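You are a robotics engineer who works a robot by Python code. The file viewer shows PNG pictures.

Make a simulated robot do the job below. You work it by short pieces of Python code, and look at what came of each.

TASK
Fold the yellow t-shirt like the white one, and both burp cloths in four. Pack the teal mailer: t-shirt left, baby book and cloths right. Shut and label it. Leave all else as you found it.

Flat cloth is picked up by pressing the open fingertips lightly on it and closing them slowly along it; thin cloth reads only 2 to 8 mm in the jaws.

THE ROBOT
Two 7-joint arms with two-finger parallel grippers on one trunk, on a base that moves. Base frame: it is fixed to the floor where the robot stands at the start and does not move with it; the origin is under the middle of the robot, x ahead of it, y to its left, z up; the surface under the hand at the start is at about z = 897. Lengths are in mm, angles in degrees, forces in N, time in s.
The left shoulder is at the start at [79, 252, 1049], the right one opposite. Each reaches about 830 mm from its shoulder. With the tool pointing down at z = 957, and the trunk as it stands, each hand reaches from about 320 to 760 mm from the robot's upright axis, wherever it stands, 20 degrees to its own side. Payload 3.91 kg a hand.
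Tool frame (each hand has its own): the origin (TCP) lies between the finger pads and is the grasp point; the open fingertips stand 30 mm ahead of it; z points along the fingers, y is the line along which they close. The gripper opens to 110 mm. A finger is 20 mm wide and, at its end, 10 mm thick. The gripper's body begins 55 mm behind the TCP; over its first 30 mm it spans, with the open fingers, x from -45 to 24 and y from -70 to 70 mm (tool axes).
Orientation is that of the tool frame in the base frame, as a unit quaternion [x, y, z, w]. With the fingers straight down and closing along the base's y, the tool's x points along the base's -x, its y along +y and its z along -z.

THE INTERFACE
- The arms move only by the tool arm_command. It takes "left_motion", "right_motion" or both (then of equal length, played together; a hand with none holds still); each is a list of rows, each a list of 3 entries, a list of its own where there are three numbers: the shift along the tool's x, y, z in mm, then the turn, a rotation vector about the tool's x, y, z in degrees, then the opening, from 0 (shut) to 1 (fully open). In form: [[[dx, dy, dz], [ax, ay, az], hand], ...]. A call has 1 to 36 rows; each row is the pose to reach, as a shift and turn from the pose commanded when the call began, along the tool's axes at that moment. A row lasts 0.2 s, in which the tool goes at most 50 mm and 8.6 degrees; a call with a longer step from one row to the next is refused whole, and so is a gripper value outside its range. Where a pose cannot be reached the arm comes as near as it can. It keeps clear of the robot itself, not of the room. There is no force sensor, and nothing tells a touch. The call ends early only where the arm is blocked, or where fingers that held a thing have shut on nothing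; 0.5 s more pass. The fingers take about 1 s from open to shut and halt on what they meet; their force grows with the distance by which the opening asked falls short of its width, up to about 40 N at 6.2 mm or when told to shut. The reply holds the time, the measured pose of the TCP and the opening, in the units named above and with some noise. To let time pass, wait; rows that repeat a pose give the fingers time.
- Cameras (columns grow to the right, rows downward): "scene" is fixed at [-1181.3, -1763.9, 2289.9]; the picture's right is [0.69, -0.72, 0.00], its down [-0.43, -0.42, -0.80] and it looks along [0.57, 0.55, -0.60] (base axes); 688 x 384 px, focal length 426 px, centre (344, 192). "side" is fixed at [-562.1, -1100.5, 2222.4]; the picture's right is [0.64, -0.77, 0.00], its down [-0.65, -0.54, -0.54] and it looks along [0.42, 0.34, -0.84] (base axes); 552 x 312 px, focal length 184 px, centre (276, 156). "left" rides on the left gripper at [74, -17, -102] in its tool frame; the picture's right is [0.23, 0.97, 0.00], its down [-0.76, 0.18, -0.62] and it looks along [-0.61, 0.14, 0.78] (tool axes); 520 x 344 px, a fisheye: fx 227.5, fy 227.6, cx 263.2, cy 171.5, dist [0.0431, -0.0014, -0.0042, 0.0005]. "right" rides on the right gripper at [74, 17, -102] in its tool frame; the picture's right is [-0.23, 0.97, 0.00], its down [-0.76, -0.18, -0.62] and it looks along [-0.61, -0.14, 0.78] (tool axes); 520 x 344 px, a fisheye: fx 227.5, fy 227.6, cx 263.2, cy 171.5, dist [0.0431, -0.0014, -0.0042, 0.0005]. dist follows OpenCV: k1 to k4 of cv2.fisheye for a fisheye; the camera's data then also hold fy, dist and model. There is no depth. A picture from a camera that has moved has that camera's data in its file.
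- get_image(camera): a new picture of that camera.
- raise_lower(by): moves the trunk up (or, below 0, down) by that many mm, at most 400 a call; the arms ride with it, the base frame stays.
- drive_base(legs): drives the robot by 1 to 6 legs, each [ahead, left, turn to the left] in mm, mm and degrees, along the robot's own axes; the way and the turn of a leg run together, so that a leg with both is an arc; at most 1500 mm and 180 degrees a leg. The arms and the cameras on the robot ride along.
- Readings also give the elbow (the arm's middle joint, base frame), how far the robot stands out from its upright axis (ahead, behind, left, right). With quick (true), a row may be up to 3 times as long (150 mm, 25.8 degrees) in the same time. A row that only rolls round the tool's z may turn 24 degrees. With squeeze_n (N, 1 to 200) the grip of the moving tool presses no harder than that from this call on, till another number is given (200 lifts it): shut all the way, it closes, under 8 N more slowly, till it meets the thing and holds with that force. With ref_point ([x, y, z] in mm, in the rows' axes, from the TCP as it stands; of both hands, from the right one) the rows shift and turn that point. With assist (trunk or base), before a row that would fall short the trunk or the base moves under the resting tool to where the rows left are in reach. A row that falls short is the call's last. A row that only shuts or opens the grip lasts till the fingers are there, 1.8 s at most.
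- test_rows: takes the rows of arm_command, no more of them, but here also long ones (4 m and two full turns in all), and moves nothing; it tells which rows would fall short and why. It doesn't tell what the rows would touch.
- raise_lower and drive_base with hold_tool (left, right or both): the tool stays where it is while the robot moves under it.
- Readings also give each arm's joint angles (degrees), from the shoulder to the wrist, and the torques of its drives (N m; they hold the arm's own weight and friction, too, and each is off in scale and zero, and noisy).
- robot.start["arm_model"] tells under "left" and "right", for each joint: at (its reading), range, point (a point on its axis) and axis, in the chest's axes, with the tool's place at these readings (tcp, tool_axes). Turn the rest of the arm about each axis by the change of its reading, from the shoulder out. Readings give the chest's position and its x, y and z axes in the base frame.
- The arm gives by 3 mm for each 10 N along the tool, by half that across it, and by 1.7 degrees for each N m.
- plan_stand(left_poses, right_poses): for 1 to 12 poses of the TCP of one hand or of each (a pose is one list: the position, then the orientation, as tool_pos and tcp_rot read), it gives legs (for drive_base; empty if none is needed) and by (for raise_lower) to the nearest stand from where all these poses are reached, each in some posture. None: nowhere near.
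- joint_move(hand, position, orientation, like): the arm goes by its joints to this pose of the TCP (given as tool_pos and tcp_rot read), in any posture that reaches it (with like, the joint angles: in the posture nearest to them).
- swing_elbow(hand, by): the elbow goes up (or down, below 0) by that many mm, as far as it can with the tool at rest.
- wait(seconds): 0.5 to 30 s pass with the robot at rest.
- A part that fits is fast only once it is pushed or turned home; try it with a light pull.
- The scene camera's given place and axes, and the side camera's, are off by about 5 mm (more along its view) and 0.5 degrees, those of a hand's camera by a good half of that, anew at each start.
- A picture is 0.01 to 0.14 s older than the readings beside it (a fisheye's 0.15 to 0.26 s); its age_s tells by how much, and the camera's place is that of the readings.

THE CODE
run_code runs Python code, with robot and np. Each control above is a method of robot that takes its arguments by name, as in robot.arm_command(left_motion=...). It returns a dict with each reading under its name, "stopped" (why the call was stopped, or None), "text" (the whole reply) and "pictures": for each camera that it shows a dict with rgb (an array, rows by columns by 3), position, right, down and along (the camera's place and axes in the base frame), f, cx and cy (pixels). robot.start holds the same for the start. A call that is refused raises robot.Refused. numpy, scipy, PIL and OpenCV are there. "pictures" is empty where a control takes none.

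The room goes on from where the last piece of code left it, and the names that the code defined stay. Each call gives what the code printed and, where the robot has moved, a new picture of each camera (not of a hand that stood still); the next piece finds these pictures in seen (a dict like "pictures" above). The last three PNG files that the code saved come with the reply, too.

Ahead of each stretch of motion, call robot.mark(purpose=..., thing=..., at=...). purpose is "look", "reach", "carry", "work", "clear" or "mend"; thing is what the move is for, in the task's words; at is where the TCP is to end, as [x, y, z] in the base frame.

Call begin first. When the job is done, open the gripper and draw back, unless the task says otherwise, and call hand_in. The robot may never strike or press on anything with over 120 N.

Request:
begin()

```text
The code runs in /workdir/runs/start0.
t: 0.0
left_tool_pos: [491.2, 48.8, 1047.5]
left_tcp_rot: [-0.002, 1.0, 0.003, 0.0]
left_grip_width: 110.0
left_joint angles: [142.9, 18.1, -83.8, 89.5, 109.1, -102.4, 74.7]
left_joint torques: [17.16, 0.39, 7.09, -2.03, 0.15, 0.05, -0.09]
left_elbow: [384.1, 327.0, 1163.3]
right_tool_pos: [434.9, -400.1, 969.8]
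right_tcp_rot: [-0.003, 1.0, -0.001, 0.002]
right_grip_width: 110.0
right_joint angles: [12.9, 117.8, 23.9, 113.8, 114.3, -80.9, 32.1]
right_joint torques: [10.02, 11.05, 7.86, -3.33, 0.25, 0.07, -0.01]
right_elbow: [162.1, -541.0, 1196.0]
trunk travel left (down, up): [-311.0, 203.0]
robot x, y, heading: [-0.0, -2.6, -0.1]
stands out: [530.0, 310.0, 390.0, 620.0]
chest position: [62.4, -0.2, 1060.2]
chest axes: [[0.8386, 0.0, -0.5447], [0.0, 1.0, 0.0], [0.5447, 0.0, 0.8386]]
at 0 s; pictures: scene, right, left, side
```

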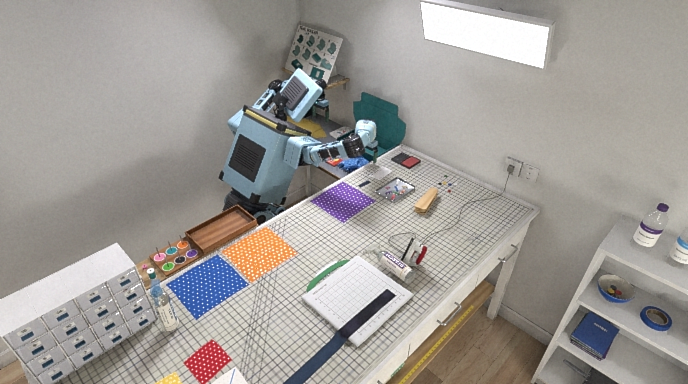

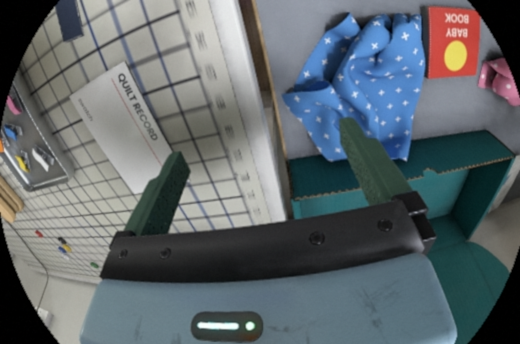

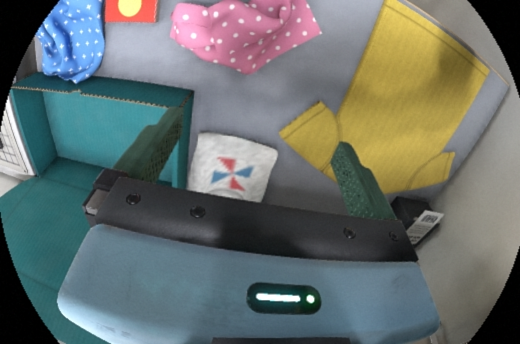

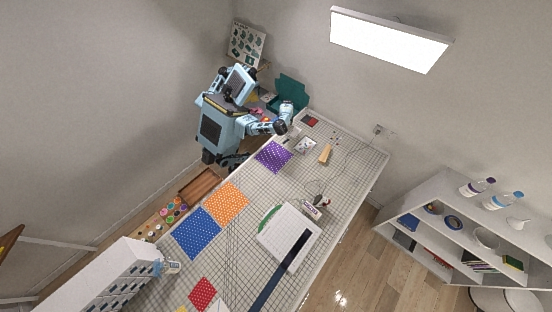

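```python
import numpy as np, cv2, pprint
from PIL import Image
s=robot.start
print(s.keys())
pprint.pprint(s['arm_model'])
for k,p in s['pictures'].items():
    print(k,{a:b for a,b in p.items() if a!='rgb'})
def save(rgb,name,scale=2,crop=None):
    if crop: rgb=rgb[crop[1]:crop[3],crop[0]:crop[2]]
    Image.fromarray(cv2.resize(rgb,None,fx=scale,fy=scale,interpolation=cv2.INTER_CUBIC)).save(name)
P=s['pictures']
save(P['scene']['rgb'],'a.png',6,(250,10,440,200))
save(P['left']['rgb'],'b.png',2.5)
save(P['right']['rgb'],'c.png',2.5)
```

```text
dict_keys(['stopped', 'text', 't', 'left_tool_pos', 'left_tcp_rot', 'left_grip_width', 'left_joint angles', 'left_joint torques', 'left_elbow', 'right_tool_pos', 'right_tcp_rot', 'right_grip_width', 'right_joint angles', 'right_joint torques', 'right_elbow', 'trunk travel left (down, up)', 'robot x, y, heading', 'stands out', 'chest position', 'chest axes', 'pictures', 'arm_model'])
{'left': {'at': [142.92, 18.15, -83.78, 89.47, 109.13, -102.44, 74.71],
          'axis': [[0.0, -1.0, 0.0],
                   [-0.7978, 0.0, 0.603],
                   [-0.573, -0.3115, -0.7581],
                   [0.8134, -0.1029, -0.5725],
                   [-0.1056, 0.9418, -0.3193],
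                   [-0.807, -0.2688, -0.5259],
                   [-0.5447, -0.0054, 0.8386]],
          'point': [[20.0, 182.0, 0.0],
                    [20.0, 252.0, 0.0],
                    [77.2, 283.1, 75.7],
                    [213.7, 327.3, 261.7],
                    [241.2, 244.4, 315.7],
                    [263.3, 47.6, 382.4],
                    [293.2, 47.9, 336.3]],
          'range': [[-66.0, 170.0],
                    [-23.0, 147.0],
                    [-147.0, 147.0],
                    [2.0, 144.0],
                    [-164.0, 164.0],
                    [-115.0, 115.0],
                    [-172.0, 172.0]],
          'slides': [False, False, False, False, False, False, False],
          'tcp': [366.8, 48.7, 223.1],
          'tool_axes': [[-0.8386, -0.0052, -0.5447],
                        [-0.0074, 1.0, 0.0017],
                        [0.5447, 0.0054, -0.8386]]},
 'right': {'at': [12.87, 117.83, 23.9, 113.81, 114.32, -80.86, 32.14],
           'axis': [[0.0, -1.0, 0.0],
                    [-0.9749, 0.0, -0.2228],
                    [-0.104, -0.8843, 0.4551],
                    [-0.5751, 0.4268, 0.6979],
                    [0.7844, 0.53, 0.3221],
                    [0.4487, -0.8435, 0.2954],
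                    [0.5475, -0.0018, -0.8368]],
           'point': [[20.0, -182.0, 0.0],
                     [20.0, -252.0, 0.0],
                     [9.6, -340.3, 45.4],
                     [9.7, -540.6, 168.1],
                     [93.8, -510.5, 218.9],
                     [257.7, -399.8, 286.2],
                     [287.8, -399.9, 240.2]],
           'range': [[-66.0, 170.0],
                     [-23.0, 147.0],
                     [-147.0, 147.0],
                     [2.0, 144.0],
                     [-164.0, 164.0],
                     [-115.0, 115.0],
                     [-172.0, 172.0]],
           'slides': [False, False, False, False, False, False, False],
           'tcp': [361.7, -400.1, 127.2],
           'tool_axes': [[-0.8368, -0.0062, -0.5475],
                         [-0.0041, 1.0, -0.0049],
                         [0.5475, -0.0018, -0.8368]]}}
scene {'position': array([-1181.3, -1763.9,  2289.9]), 'right': array([ 0.6935, -0.7204,  0.    ]), 'down': array([-0.4347, -0.4185, -0.7975]), 'along': array([ 0.5745,  0.553 , -0.6034]), 'f': 426.2, 'cx': 344.0, 'cy': 192.0, 'age_s': 0.077}
right {'position': array([ 362.5, -382.7, 1072.5]), 'right': array([ 2.224e-01,  9.749e-01, -5.000e-04]), 'down': array([ 0.7612, -0.1734,  0.6248]), 'along': array([ 0.6091, -0.1394, -0.7808]), 'f': 227.5, 'cx': 263.2, 'cy': 171.5, 'fy': 227.6, 'dist': array([ 0.0431, -0.0014, -0.0042,  0.0005]), 'model': 'fisheye', 'age_s': 0.197}
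left {'position': array([ 418.1,   31.6, 1150. ]), 'right': array([-0.2311,  0.9729,  0.0065]), 'down': array([0.7618, 0.1768, 0.6233]), 'along': array([ 0.6052,  0.1489, -0.782 ]), 'f': 227.5, 'cx': 263.2, 'cy': 171.5, 'fy': 227.6, 'dist': array([ 0.0431, -0.0014, -0.0042,  0.0005]), 'model': 'fisheye', 'age_s': 0.216}
side {'position': array([ -562.1, -1100.5,  2222.4]), 'right': array([ 0.6364, -0.7713,  0.    ]), 'down': array([-0.6501, -0.5364, -0.5381]), 'along': array([ 0.4151,  0.3425, -0.8429]), 'f': 184.0, 'cx': 276.0, 'cy': 156.0, 'age_s': 0.097}
at 0 s; pictures: a.png, b.png, c.png
```

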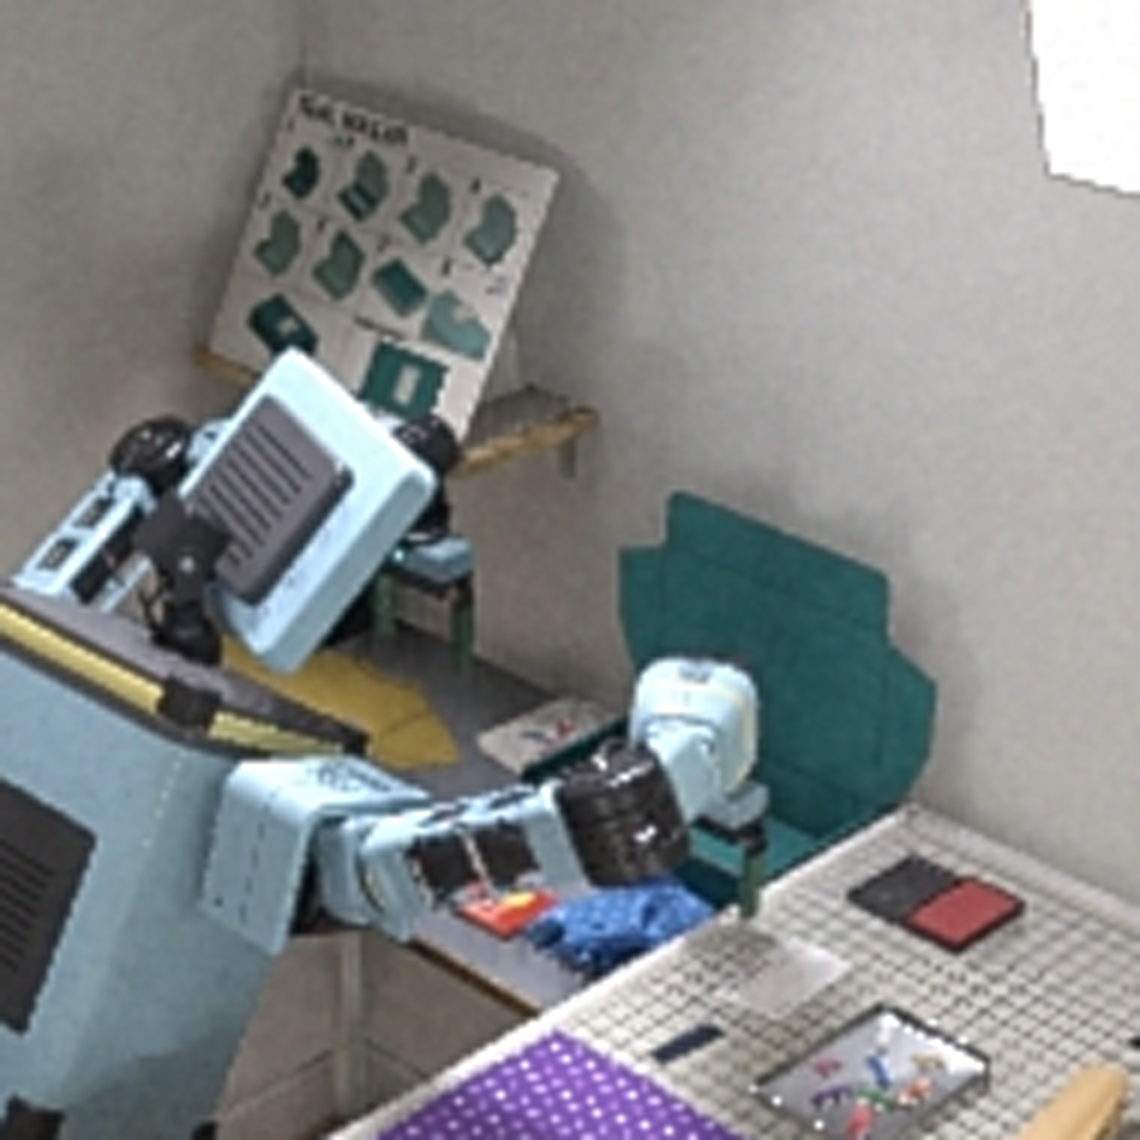

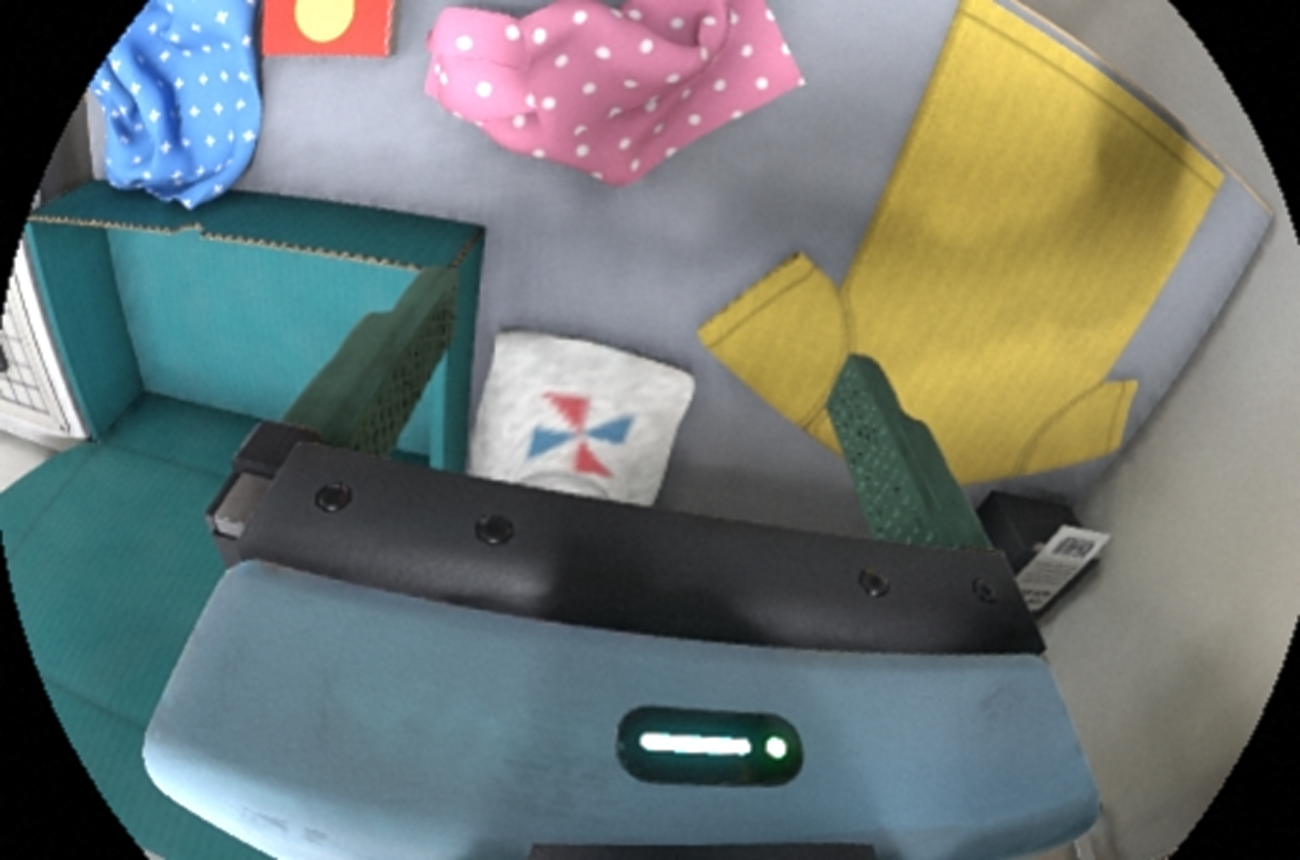

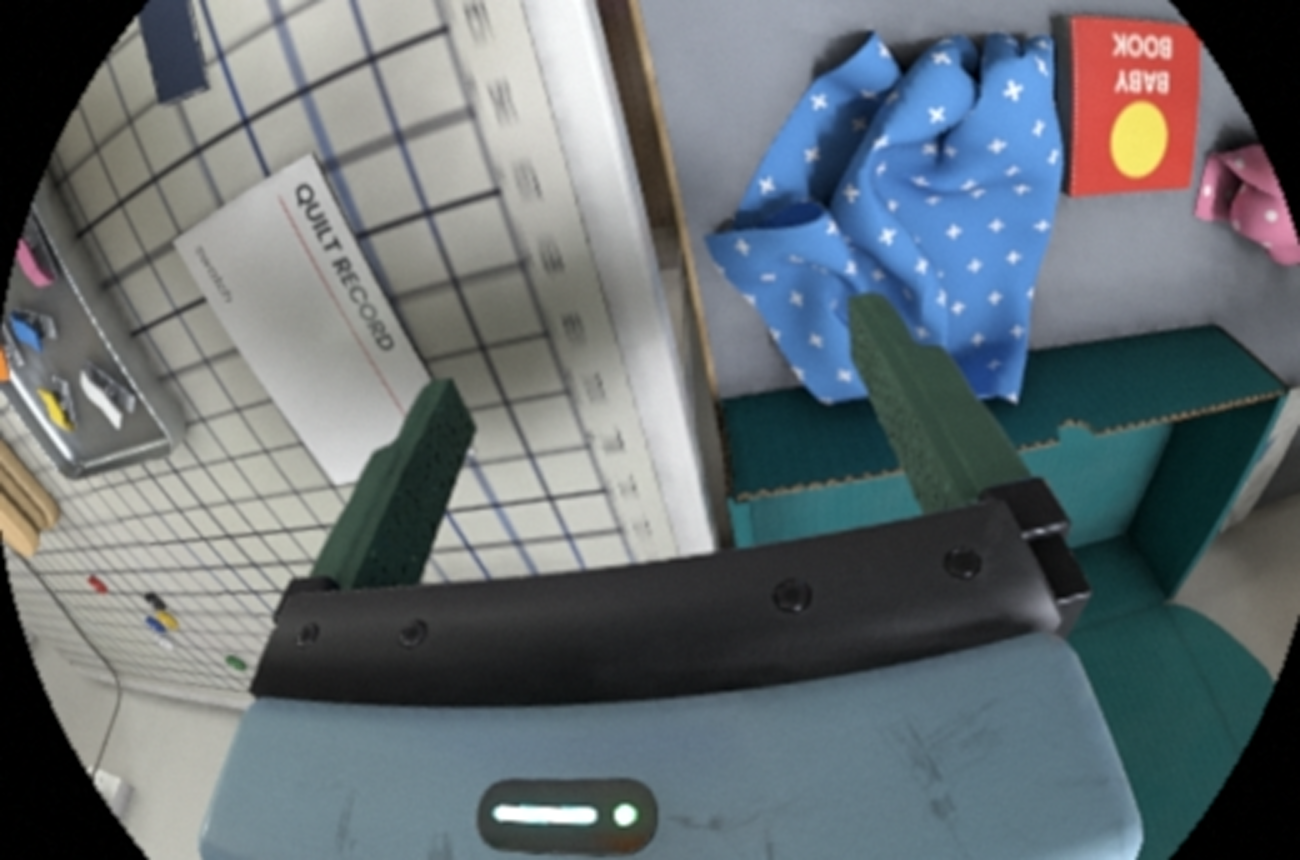

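```python
from scipy.spatial.transform import Rotation as Rot, Slerp
def ray(p,u,v):
    u=np.asarray(u,float);v=np.asarray(v,float)
    x=(u-p['cx'])/p['f']; y=(v-p['cy'])/p.get('fy',p['f'])
    if p.get('model')=='fisheye':
        td=np.hypot(x,y); th=td.copy() if td.ndim else float(td); k=p['dist']
        for _ in range(12):
            f=th*(1+k[0]*th**2+k[1]*th**4+k[2]*th**6+k[3]*th**8)-td
            df=1+3*k[0]*th**2+5*k[1]*th**4+7*k[2]*th**6+9*k[3]*th**8
            th=th-f/df
        sc=np.sin(th)/np.maximum(td,1e-9); X,Y,Z=x*sc,y*sc,np.cos(th)
    else: X,Y,Z=x,y,np.ones_like(x)
    d=np.multiply.outer(X,p['right'])+np.multiply.outer(Y,p['down'])+np.multiply.outer(Z,p['along'])
    return d/np.linalg.norm(d,axis=-1,keepdims=True)
def proj(p,W):
    d=np.asarray(W,float)-p['position']
    X,Y,Z=d@p['right'],d@p['down'],d@p['along']
    if p.get('model')=='fisheye':
        r=np.hypot(X,Y); th=np.arctan2(r,Z);k=p['dist']
        td=th*(1+k[0]*th**2+k[1]*th**4+k[2]*th**6+k[3]*th**8)
        td=np.where(th>1.6,10,td)
        sc=td/np.maximum(r,1e-9)
        return np.stack([p['cx']+p['f']*X*sc,p['cy']+p['fy']*Y*sc],-1)
    return np.stack([p['cx']+p['f']*X/Z,p['cy']+p['f']*Y/Z],-1)
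def onz(p,u,v,z):
    d=ray(p,u,v); return p['position']+d*((z-p['position'][2])/d[...,2])[...,None]
def tri(*obs):
    A=np.zeros((3,3));b=np.zeros(3);L=[]
    for p,u,v in obs:
        d=ray(p,u,v);M=np.eye(3)-np.outer(d,d);A+=M;b+=M@p['position'];L.append((M,p['position']))
    X=np.linalg.solve(A,b)
    return X.round(1),[round(float(np.linalg.norm(M@(X-o))),1) for M,o in L]
PL,PR,PS=P['left'],P['right'],P['scene']
print('book corner',tri((PL,263/2.5,56/2.5),(PR,1070/2.5,195/2.5)))
print('book corner',tri((PL,388/2.5,56/2.5),(PR,1190/2.5,187/2.5)))
print('box front bottom left',tri((PL,484/2.5,227/2.5),(PR,1218/2.5,325/2.5)))
print('box front top left',tri((PL,455/2.5,268/2.5),(PR,1285/2.5,392/2.5)))
print('box tab',tri((PL,193/2.5,228/2.5),(PR,1074/2.5,424/2.5)))
print('box front top right',tri((PL,30/2.5,218/2.5),(PR,735/2.5,498/2.5)))
print('box front bot right',tri((PL,95/2.5,181/2.5),(PR,722/2.5,400/2.5)))
```

```text
book corner (array([ 452.8, -195.4,  827. ]), [2.3, 2.3])
book corner (array([ 450.3, -109.9,  830.2]), [2.4, 2.4])
box front bottom left (array([547.4, -45. , 824.7]), [4.1, 4.1])
box front top left (array([549.2, -43.8, 892.3]), [7.5, 7.5])
box tab (array([ 546.4, -213.9,  884. ]), [4.7, 4.7])
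box front top right (array([ 549. , -388. ,  883.8]), [7.1, 7.1])
box front bot right (array([ 547.2, -387.8,  810.9]), [5.9, 5.9])
at 0 s; pictures: none, as the robot has not moved
```

```python
def ortho(p,z,xr=(250,900),yr=(-450,650),sc=1.2,name=None,grid=50):
    xs=np.arange(xr[1],xr[0],-1/sc); ys=np.arange(yr[1],yr[0],-1/sc)
    Yg,Xg=np.meshgrid(ys,xs)
    uv=proj(p,np.stack([Xg,Yg,np.full_like(Xg,z)],-1)).astype(np.float32)
    im=cv2.remap(p['rgb'],uv[...,0],uv[...,1],cv2.INTER_CUBIC)
    im=np.ascontiguousarray(im)
    if grid:
        ov=im.copy()
        for x in range(int(np.ceil(xr[0]/grid)*grid),int(xr[1])+1,grid):
            r=int(round((xr[1]-x)*sc)); cv2.line(ov,(0,r),(im.shape[1],r),(255,255,255),1)
        for y in range(int(np.ceil(yr[0]/grid)*grid),int(yr[1])+1,grid):
            c=int(round((yr[1]-y)*sc)); cv2.line(ov,(c,0),(c,im.shape[0]),(255,255,255),1)
        im=cv2.addWeighted(ov,0.3,im,0.7,0)
        for x in range(int(np.ceil(xr[0]/grid)*grid),int(xr[1])+1,grid):
            r=int(round((xr[1]-x)*sc)); cv2.putText(im,str(x),(2,r-2),0,0.42,(255,40,40),1,cv2.LINE_AA)
        for y in range(int(np.ceil(yr[0]/grid)*grid),int(yr[1])+1,grid):
            c=int(round((yr[1]-y)*sc)); cv2.putText(im,str(y),(c+2,12),0,0.42,(255,40,40),1,cv2.LINE_AA)
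    if name: Image.fromarray(im).save(name)
    return im
ortho(PL,812,name='a.png');ortho(PR,812,name='b.png');ortho(PS,812,name='c.png');
```

```text
at 0 s; pictures: a.png, b.png, c.png
```

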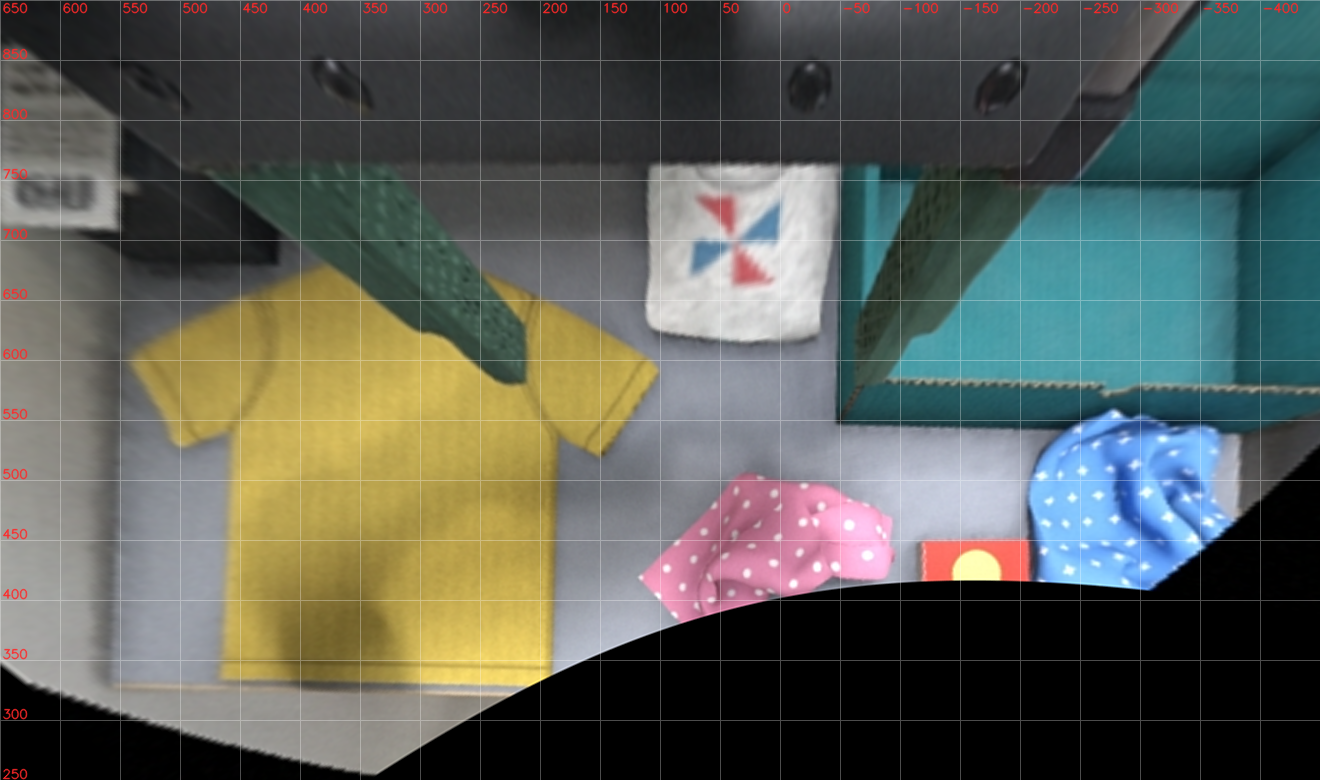

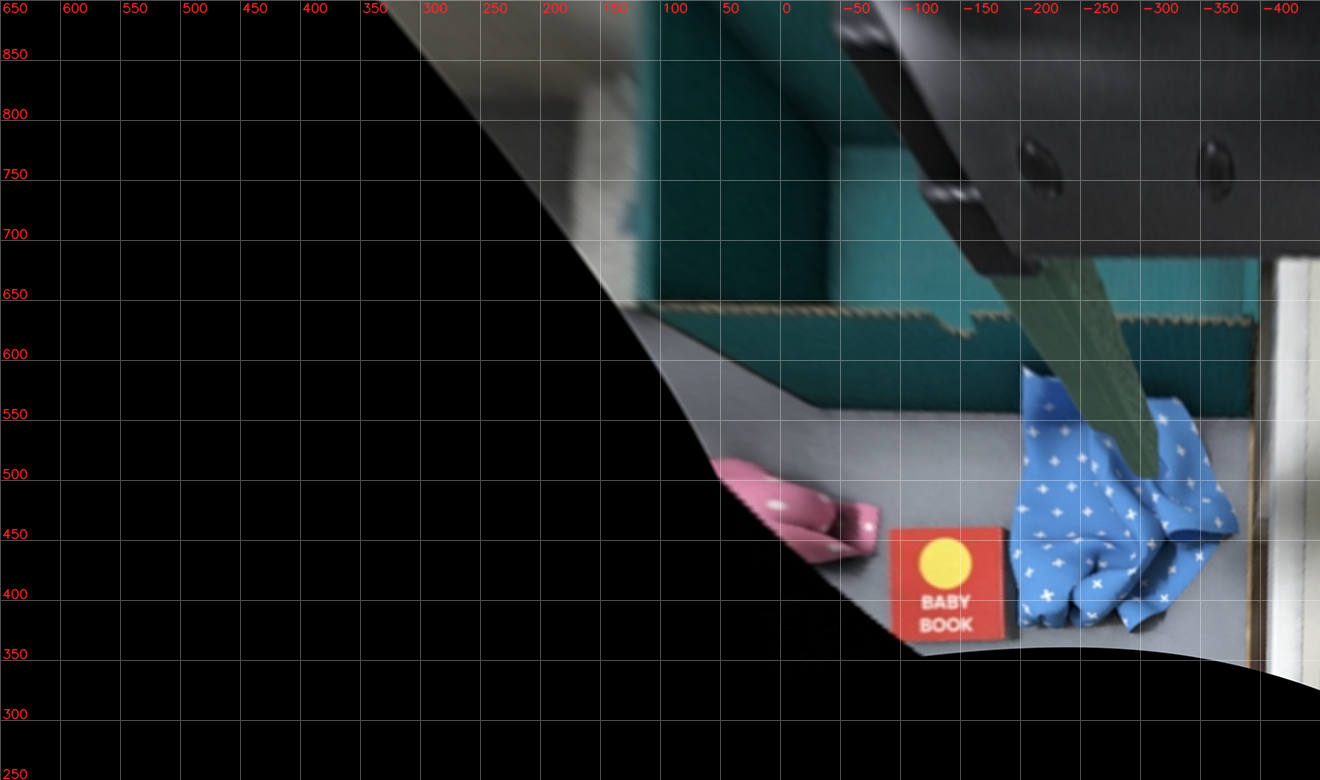

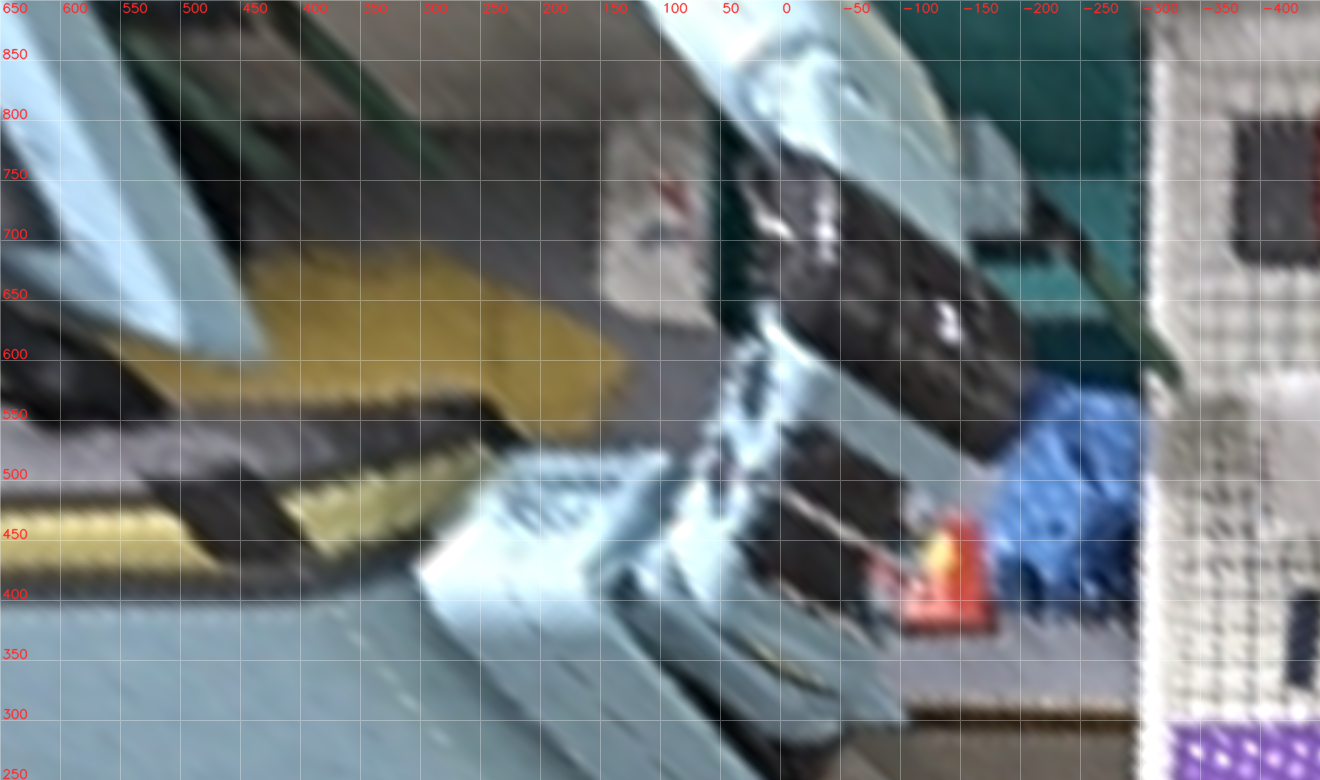

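```python
def avg(cam,n=8):
    ps=[robot.get_image(camera=cam)['pictures'][cam] for _ in range(n)]
    p=dict(ps[-1]); p['rgb']=np.mean([q['rgb'].astype(float) for q in ps],0).round().astype(np.uint8); return p
PS=avg('scene');PD=avg('side')
save(PS['rgb'],'a.png',12,(275,15,365,105))
save(PD['rgb'],'b.png',9,(205,10,335,140))
save(PS['rgb'],'c.png',7,(270,80,430,200))
```

```text
at 0 s; pictures: a.png, b.png, c.png
```

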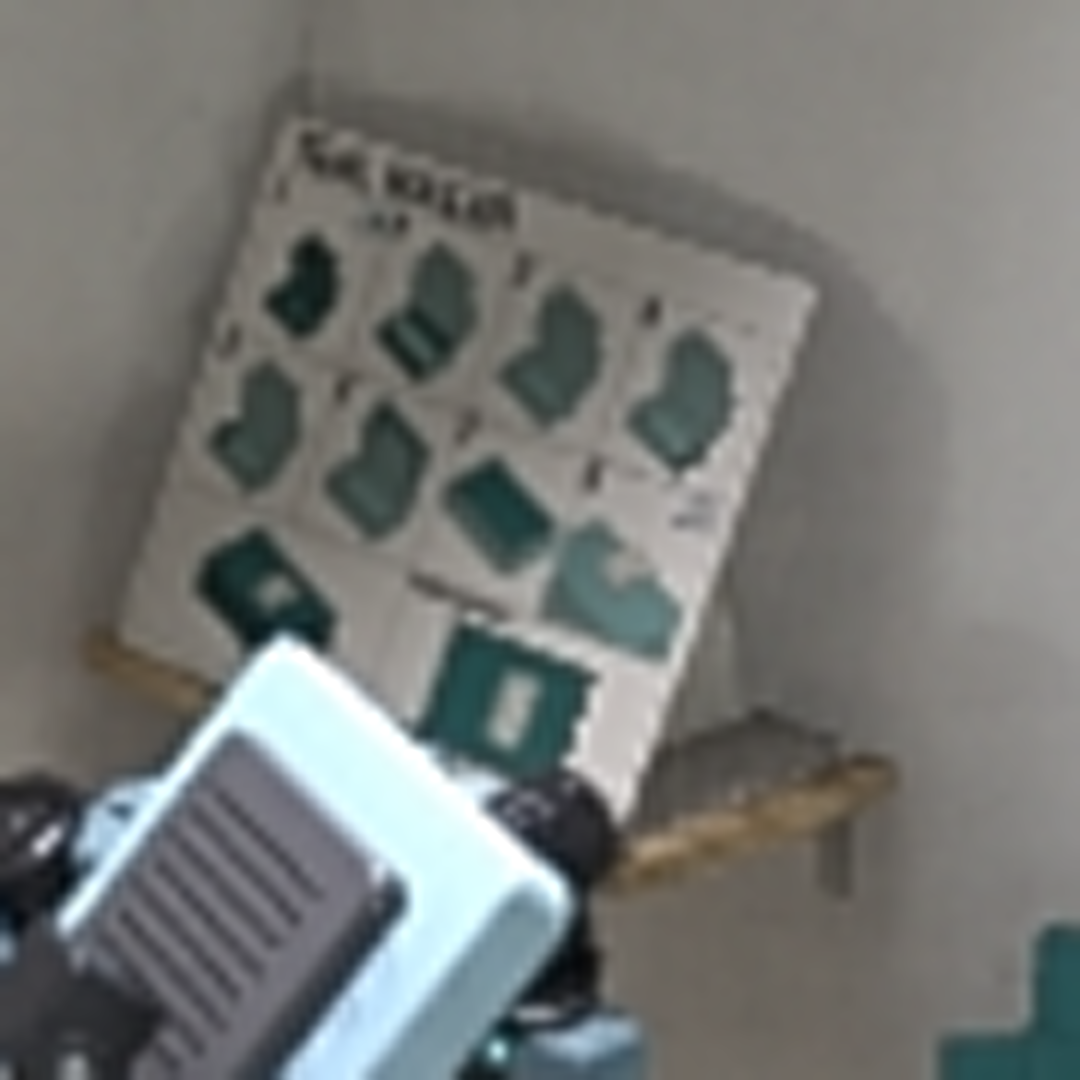

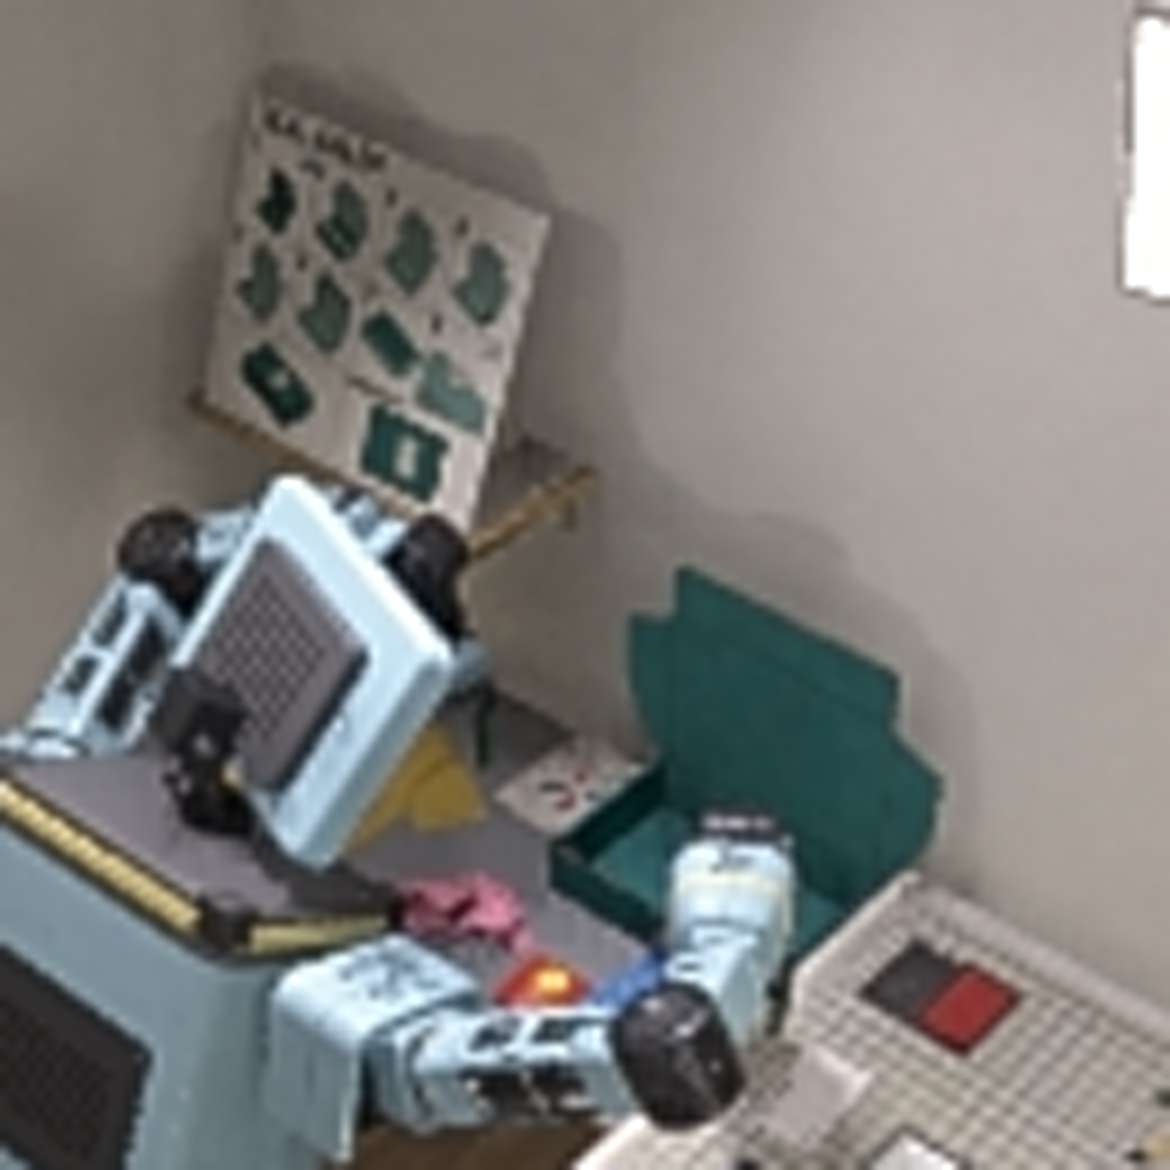

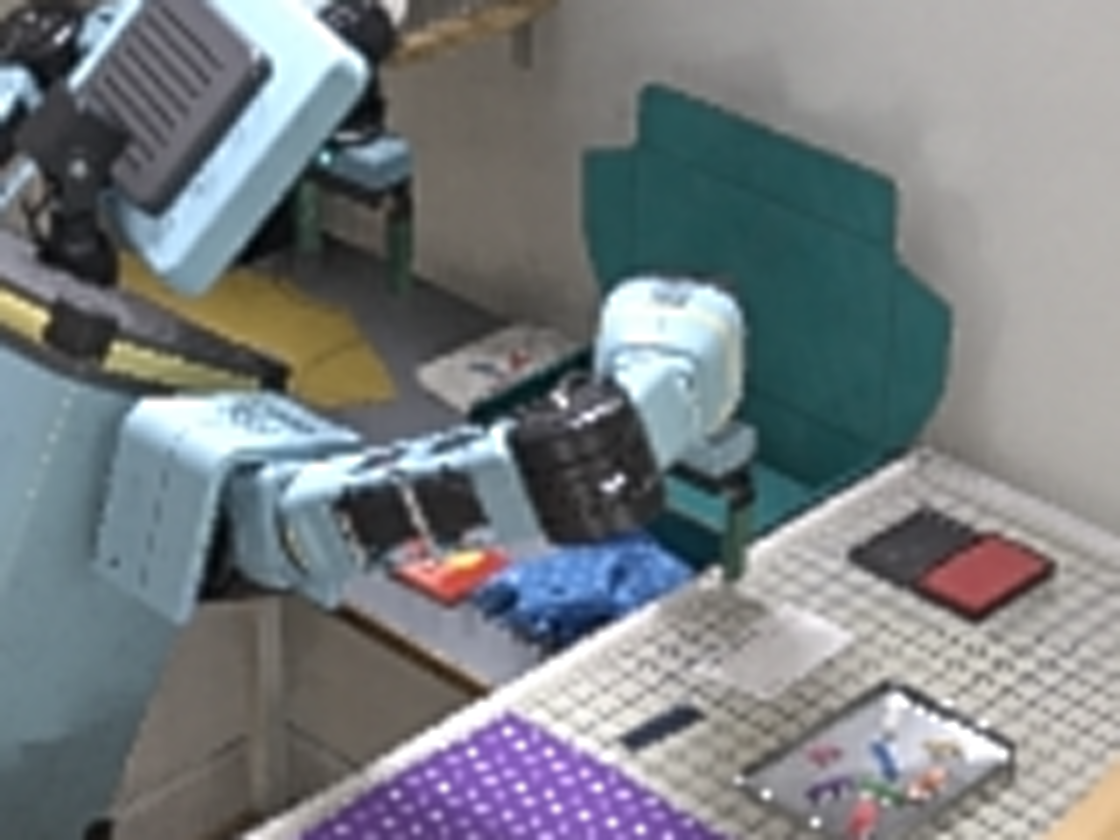

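```python
S12=lambda u,v:(PS,275+u/12-0.5,15+v/12-0.5)
S7=lambda u,v:(PS,270+u/7-0.5,80+v/7-0.5)
D9=lambda u,v:(PD,205+u/9-0.5,10+v/9-0.5)
print('card TL',tri(S12(288,115),D9(257,90)))
print('card TR',tri(S12(820,287),D9(550,215)))
print('card BL',tri(S12(115,640),D9(205,400)))
print('shelf back r',tri(S12(895,770),D9(598,470)))
print('shelf front l',tri(S12(85,645),D9(187,402)))
print('lid TL',tri(S7(645,84),D9(680,567)))
print('lid TR',tri(S7(895,182),D9(897,675)))
print('wing L',tri(S7(583,152),D9(630,617)))
print('wing R',tri(S7(952,310),D9(945,778)))
print('cut table corner',tri(S7(922,447),D9(915,872)))
print('sleeve',tri(S7(395,400),D9(487,818)), tri(S7(395,400),(PL,803/2.5,254/2.5)),tri(S7(352,315),(PL,698/2.5,333/2.5)))
print(tri(S7(395,400),(PL,698/2.5,333/2.5)))
print(robot.start['text'])
```

```text
card TL (array([ 657.5,  405.3, 1498.7]), [4.3, 4.3])
card TR (array([ 669.4,   26.9, 1488.1]), [0.2, 0.2])
card BL (array([ 537.1,  437. , 1234.7]), [5.5, 5.5])
shelf back r (array([ 728. ,   27.8, 1220.4]), [0.7, 0.7])
shelf front l (array([ 528.3,  455.6, 1229.5]), [3.9, 3.9])
lid TL (array([ 681.6, -122.9, 1193.8]), [0.4, 0.4])
lid TR (array([ 693.5, -391.9, 1184. ]), [1.8, 1.8])
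wing L (array([ 675.2,  -57.7, 1110.2]), [2.2, 2.2])
wing R (array([ 703.2, -457.7, 1085.6]), [0.6, 0.6])
cut table corner (array([ 711.6, -436.6,  940. ]), [2.8, 2.8])
sleeve (array([537.5,  54.9, 863.5]), [2.6, 2.6]) (array([539.3, 116.1, 839. ]), [38.1, 38.1]) (array([509.4,  74.8, 960.8]), [6.9, 6.9])
(array([581.6, 101.2, 828.2]), [3.2, 3.2])
t: 0.0
left_tool_pos: [491.2, 48.8, 1047.5]
left_tcp_rot: [-0.002, 1.0, 0.003, 0.0]
left_grip_width: 110.0
left_joint angles: [142.9, 18.1, -83.8, 89.5, 109.1, -102.4, 74.7]
left_joint torques: [17.16, 0.39, 7.09, -2.03, 0.15, 0.05, -0.09]
left_elbow: [384.1, 327.0, 1163.3]
right_tool_pos: [434.9, -400.1, 969.8]
right_tcp_rot: [-0.003, 1.0, -0.001, 0.002]
right_grip_width: 110.0
right_joint angles: [12.9, 117.8, 23.9, 113.8, 114.3, -80.9, 32.1]
right_joint torques: [10.02, 11.05, 7.86, -3.33, 0.25, 0.07, -0.01]
right_elbow: [162.1, -541.0, 1196.0]
trunk travel left (down, up): [-311.0, 203.0]
robot x, y, heading: [-0.0, -2.6, -0.1]
stands out: [530.0, 310.0, 390.0, 620.0]
chest position: [62.4, -0.2, 1060.2]
chest axes: [[0.8386, 0.0, -0.5447], [0.0, 1.0, 0.0], [0.5447, 0.0, 0.8386]]
at 0 s; pictures: none, as the robot has not moved
```

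```python
def RD(yaw=0,pitch=0,roll=0):
    # fingers down; pitch>0 tips the fingers toward the hand's 'ahead'; roll>0 tips them toward the hand's left; yaw about z
    return Rot.from_euler('z',yaw,degrees=True)*Rot.from_euler('x',roll,degrees=True)*Rot.from_euler('y',-pitch,degrees=True)*Rot.from_quat([0,1,0,0])
ST=dict(robot.start)
CMD={h:[np.array(ST[h+'_tool_pos'],float),Rot.from_quat(ST[h+'_tcp_rot']),110.0] for h in('left','right')}
LOG=[]
def sample(h,wps,n_list):
    p0,r0,g0=CMD[h]; out=[]
    for w,n in zip(wps,n_list):
        p1=p0 if w[0] is None else np.array(w[0],float); r1=r0 if w[1] is None else w[1]; g1=g0 if w[2] is None else w[2]
        dv=(r0.inv()*r1).as_rotvec()
        for i in range(1,n+1):
            t=i/n; out.append((p0+(p1-p0)*t,r0*Rot.from_rotvec(dv*t),g0+(g1-g0)*t))
        p0,r0,g0=p1,r1,g1
    return out
def counts(h,wps,step,astep):
    p0,r0,g0=CMD[h]; ns=[]
    for w in wps:
        p1=p0 if w[0] is None else np.array(w[0],float); r1=r0 if w[1] is None else w[1]
        n=max(1,int(np.ceil(np.linalg.norm(p1-p0)/step-1e-6)),int(np.ceil(np.degrees((r0.inv()*r1).magnitude())/astep-1e-6)))
        if len(w)>3 and w[3]: n=max(n,w[3])
        ns.append(n); p0,r0=p1,r1
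    return ns
def torows(h,poses):
    p0,r0,_=CMD[h]
    return [[[float(a) for a in r0.inv().apply(p-p0)],[float(a) for a in np.degrees((r0.inv()*r).as_rotvec())],float(np.clip(g/110,0,1))] for p,r,g in poses]
def build(left,right,step,astep):
    W={h:w for h,w in(('left',left),('right',right)) if w}
    N={h:counts(h,w,step,astep) for h,w in W.items()}
    if len(W)==2 and len(left)==len(right):
        m=[max(a,b) for a,b in zip(N['left'],N['right'])]; N={h:m for h in W}
    S={h:sample(h,W[h],N[h]) for h in W}
    n=max(len(v) for v in S.values())
    for h in S: S[h]+= [S[h][-1]]*(n-len(S[h]))
    return S,n
def show(r):
    for h in('left','right'):
        e=np.array(r[h+'_tool_pos'])-CMD[h][0]; a=np.degrees((CMD[h][1].inv()*Rot.from_quat(r[h+'_tcp_rot'])).magnitude())
        print(h,r[h+'_tool_pos'],'err',e.round(1),'ang %.1f'%a,'grip',r[h+'_grip_width'],'elbow',r[h+'_elbow'],'q',np.round(r[h+'_joint angles']).astype(int).tolist())
    print('t',r['t'],'stopped',r['stopped'],'chest',r['chest position'],'out',r['stands out'])
def resync(h,r=None):
    r=r or ST; CMD[h][0]=np.array(r[h+'_tool_pos'],float); CMD[h][1]=Rot.from_quat(r[h+'_tcp_rot'])
def go(left=None,right=None,step=45,astep=8,quiet=False,**kw):
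    global ST
    S,n=build(left,right,step,astep)
    for i in range(0,n,36):
        args={h+'_motion':torows(h,S[h][i:i+36]) for h in S}
        r=robot.arm_command(**args,**kw); ST=r; LOG.append(r)
        for h in S: CMD[h]=list(S[h][i:i+36][-1])
        if r['stopped']:
            print('STOPPED:',r['stopped']); print(r['text']); show(r)
            for h in S: resync(h,r)
            return r
    if not quiet: show(r)
    return r
def test(left=None,right=None,step=45,astep=8):
    S,n=build(left,right,step,astep)
    if n>36:
        idx=np.linspace(0,n-1,36).round().astype(int); S={h:[S[h][i] for i in idx] for h in S}
    r=robot.test_rows(**{h+'_motion':torows(h,S[h]) for h in S}); print(n,'rows:',r['text'][:700])
print(RD(0,90).apply([0,0,1]),RD(0,0,30).apply([0,0,1]))
test(left=[((440,130,1200),RD(20,80),None)])
test(left=[((450,150,1180),RD(10,85),None)])
test(left=[((460,200,1150),RD(0,85),None)])
```

```text
[ 1.00000000e+00  0.00000000e+00 -2.22044605e-16] [ 0.         0.5       -0.8660254]
11 rows: left hand would fall short: row 5, 6, 7, 8, 9, 10, 11 (row 5: the arm would meet the robot's body; short by 4.0 mm and 2.0 degrees; the last pose is in reach with the trunk moved by 100.0 mm; with assist the robot looks for a place from which the rows are in reach)
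11 rows: left hand would fall short: row 6, 7, 8, 9, 10, 11 (row 6: the arm would meet the robot's body; short by 14.0 mm and 7.0 degrees; the last pose is in reach with the trunk moved by 50.0 mm; with assist the robot looks for a place from which the rows are in reach)
11 rows: left hand would fall short: row 10, 11 (row 10: joint 4 at its end (1 is at the shoulder); short by 7.0 mm and 3.0 degrees; the last pose is in reach with the trunk moved by -100.0 mm; with assist the robot looks for a place from which the rows are in reach)
at 0 s; pictures: scene, side
```

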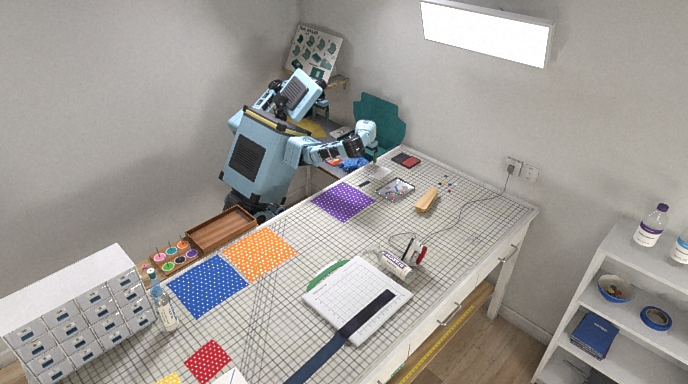

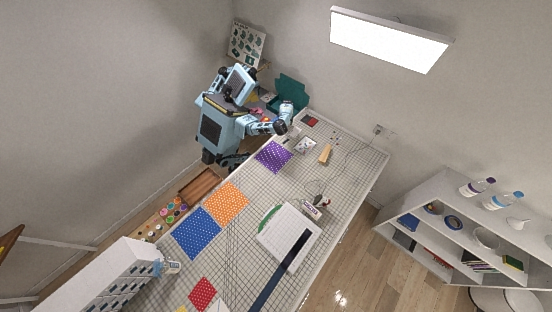

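```python
def onplane(p,u,v,ax,val):
    d=ray(p,u,v); return (p['position']+d*(val-p['position'][ax])/d[ax]).round(0)
print('corner',onplane(*S12(310,40),0,800),onplane(*D9(258,30),0,800))
print('table back edge scene',onplane(*S7(450,295),2,816),onplane(*S7(350,245),2,816))
print('cut corner',onplane(*S7(922,447),2,897),onplane(*D9(915,872),2,897))
for nm,a,b in [('shelf back r',S12(895,770),D9(598,470)),('shelf wall',S12(760,712),D9(525,440))]:
    print(nm,onplane(*a,0,800),onplane(*b,0,800))
save(PD['rgb'],'a.png',3,(0,0,400,312))
save(PS['rgb'],'b.png',3,(0,0,430,384))
AM=robot.start['arm_model']
def fk(h,q,r=None):
    r=r or ST; m=AM[h]; C=np.array(r['chest axes']).T; c=np.array(r['chest position'])
    R=np.eye(3);t=np.zeros(3);pts=[]
    for i in range(7):
        a=np.array(m['axis'][i]);a=a/np.linalg.norm(a);p=np.array(m['point'][i])
        pts.append(R@p+t)
        Ri=Rot.from_rotvec(a*np.radians(q[i]-m['at'][i])).as_matrix()
        t=R@(p-Ri@p)+t; R=R@Ri
    tcp=R@np.array(m['tcp'])+t; T=R@np.array(m['tool_axes']).T
    return c+C@tcp, Rot.from_matrix(C@T), np.array([c+C@p for p in pts])
for h in('left','right'):
    a,b,c=fk(h,ST[h+'_joint angles']);print(a.round(1),b.as_quat().round(3));print(c.round())
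```

```text
corner [ 800.  557. 1483.] [ 800.  555. 1475.]
table back edge scene [786. 234. 816.] [792. 392. 816.]
cut corner [ 768. -394.  897.] [ 757. -415.  897.]
shelf back r [ 800.   96. 1180.] [ 800.   90. 1165.]
shelf wall [ 800.  201. 1184.] [ 800.  200. 1160.]
[ 491.4   48.1 1047.1] [-0.002  1.     0.003  0.   ]
[[  79.  182. 1049.]
 [  79.  252. 1049.]
 [ 168.  283. 1082.]
 [ 384.  327. 1163.]
 [ 437.  244. 1193.]
 [ 491.   47. 1237.]
 [ 491.   47. 1182.]]
[ 435.  -400.5  970. ] [-0.003  1.    -0.001  0.002]
[[  79. -182. 1049.]
 [  79. -252. 1049.]
 [  95. -341. 1093.]
 [ 162. -541. 1196.]
 [ 260. -511. 1193.]
 [ 434. -400. 1160.]
 [ 435. -400. 1105.]]
at 0 s; pictures: a.png, b.png
```

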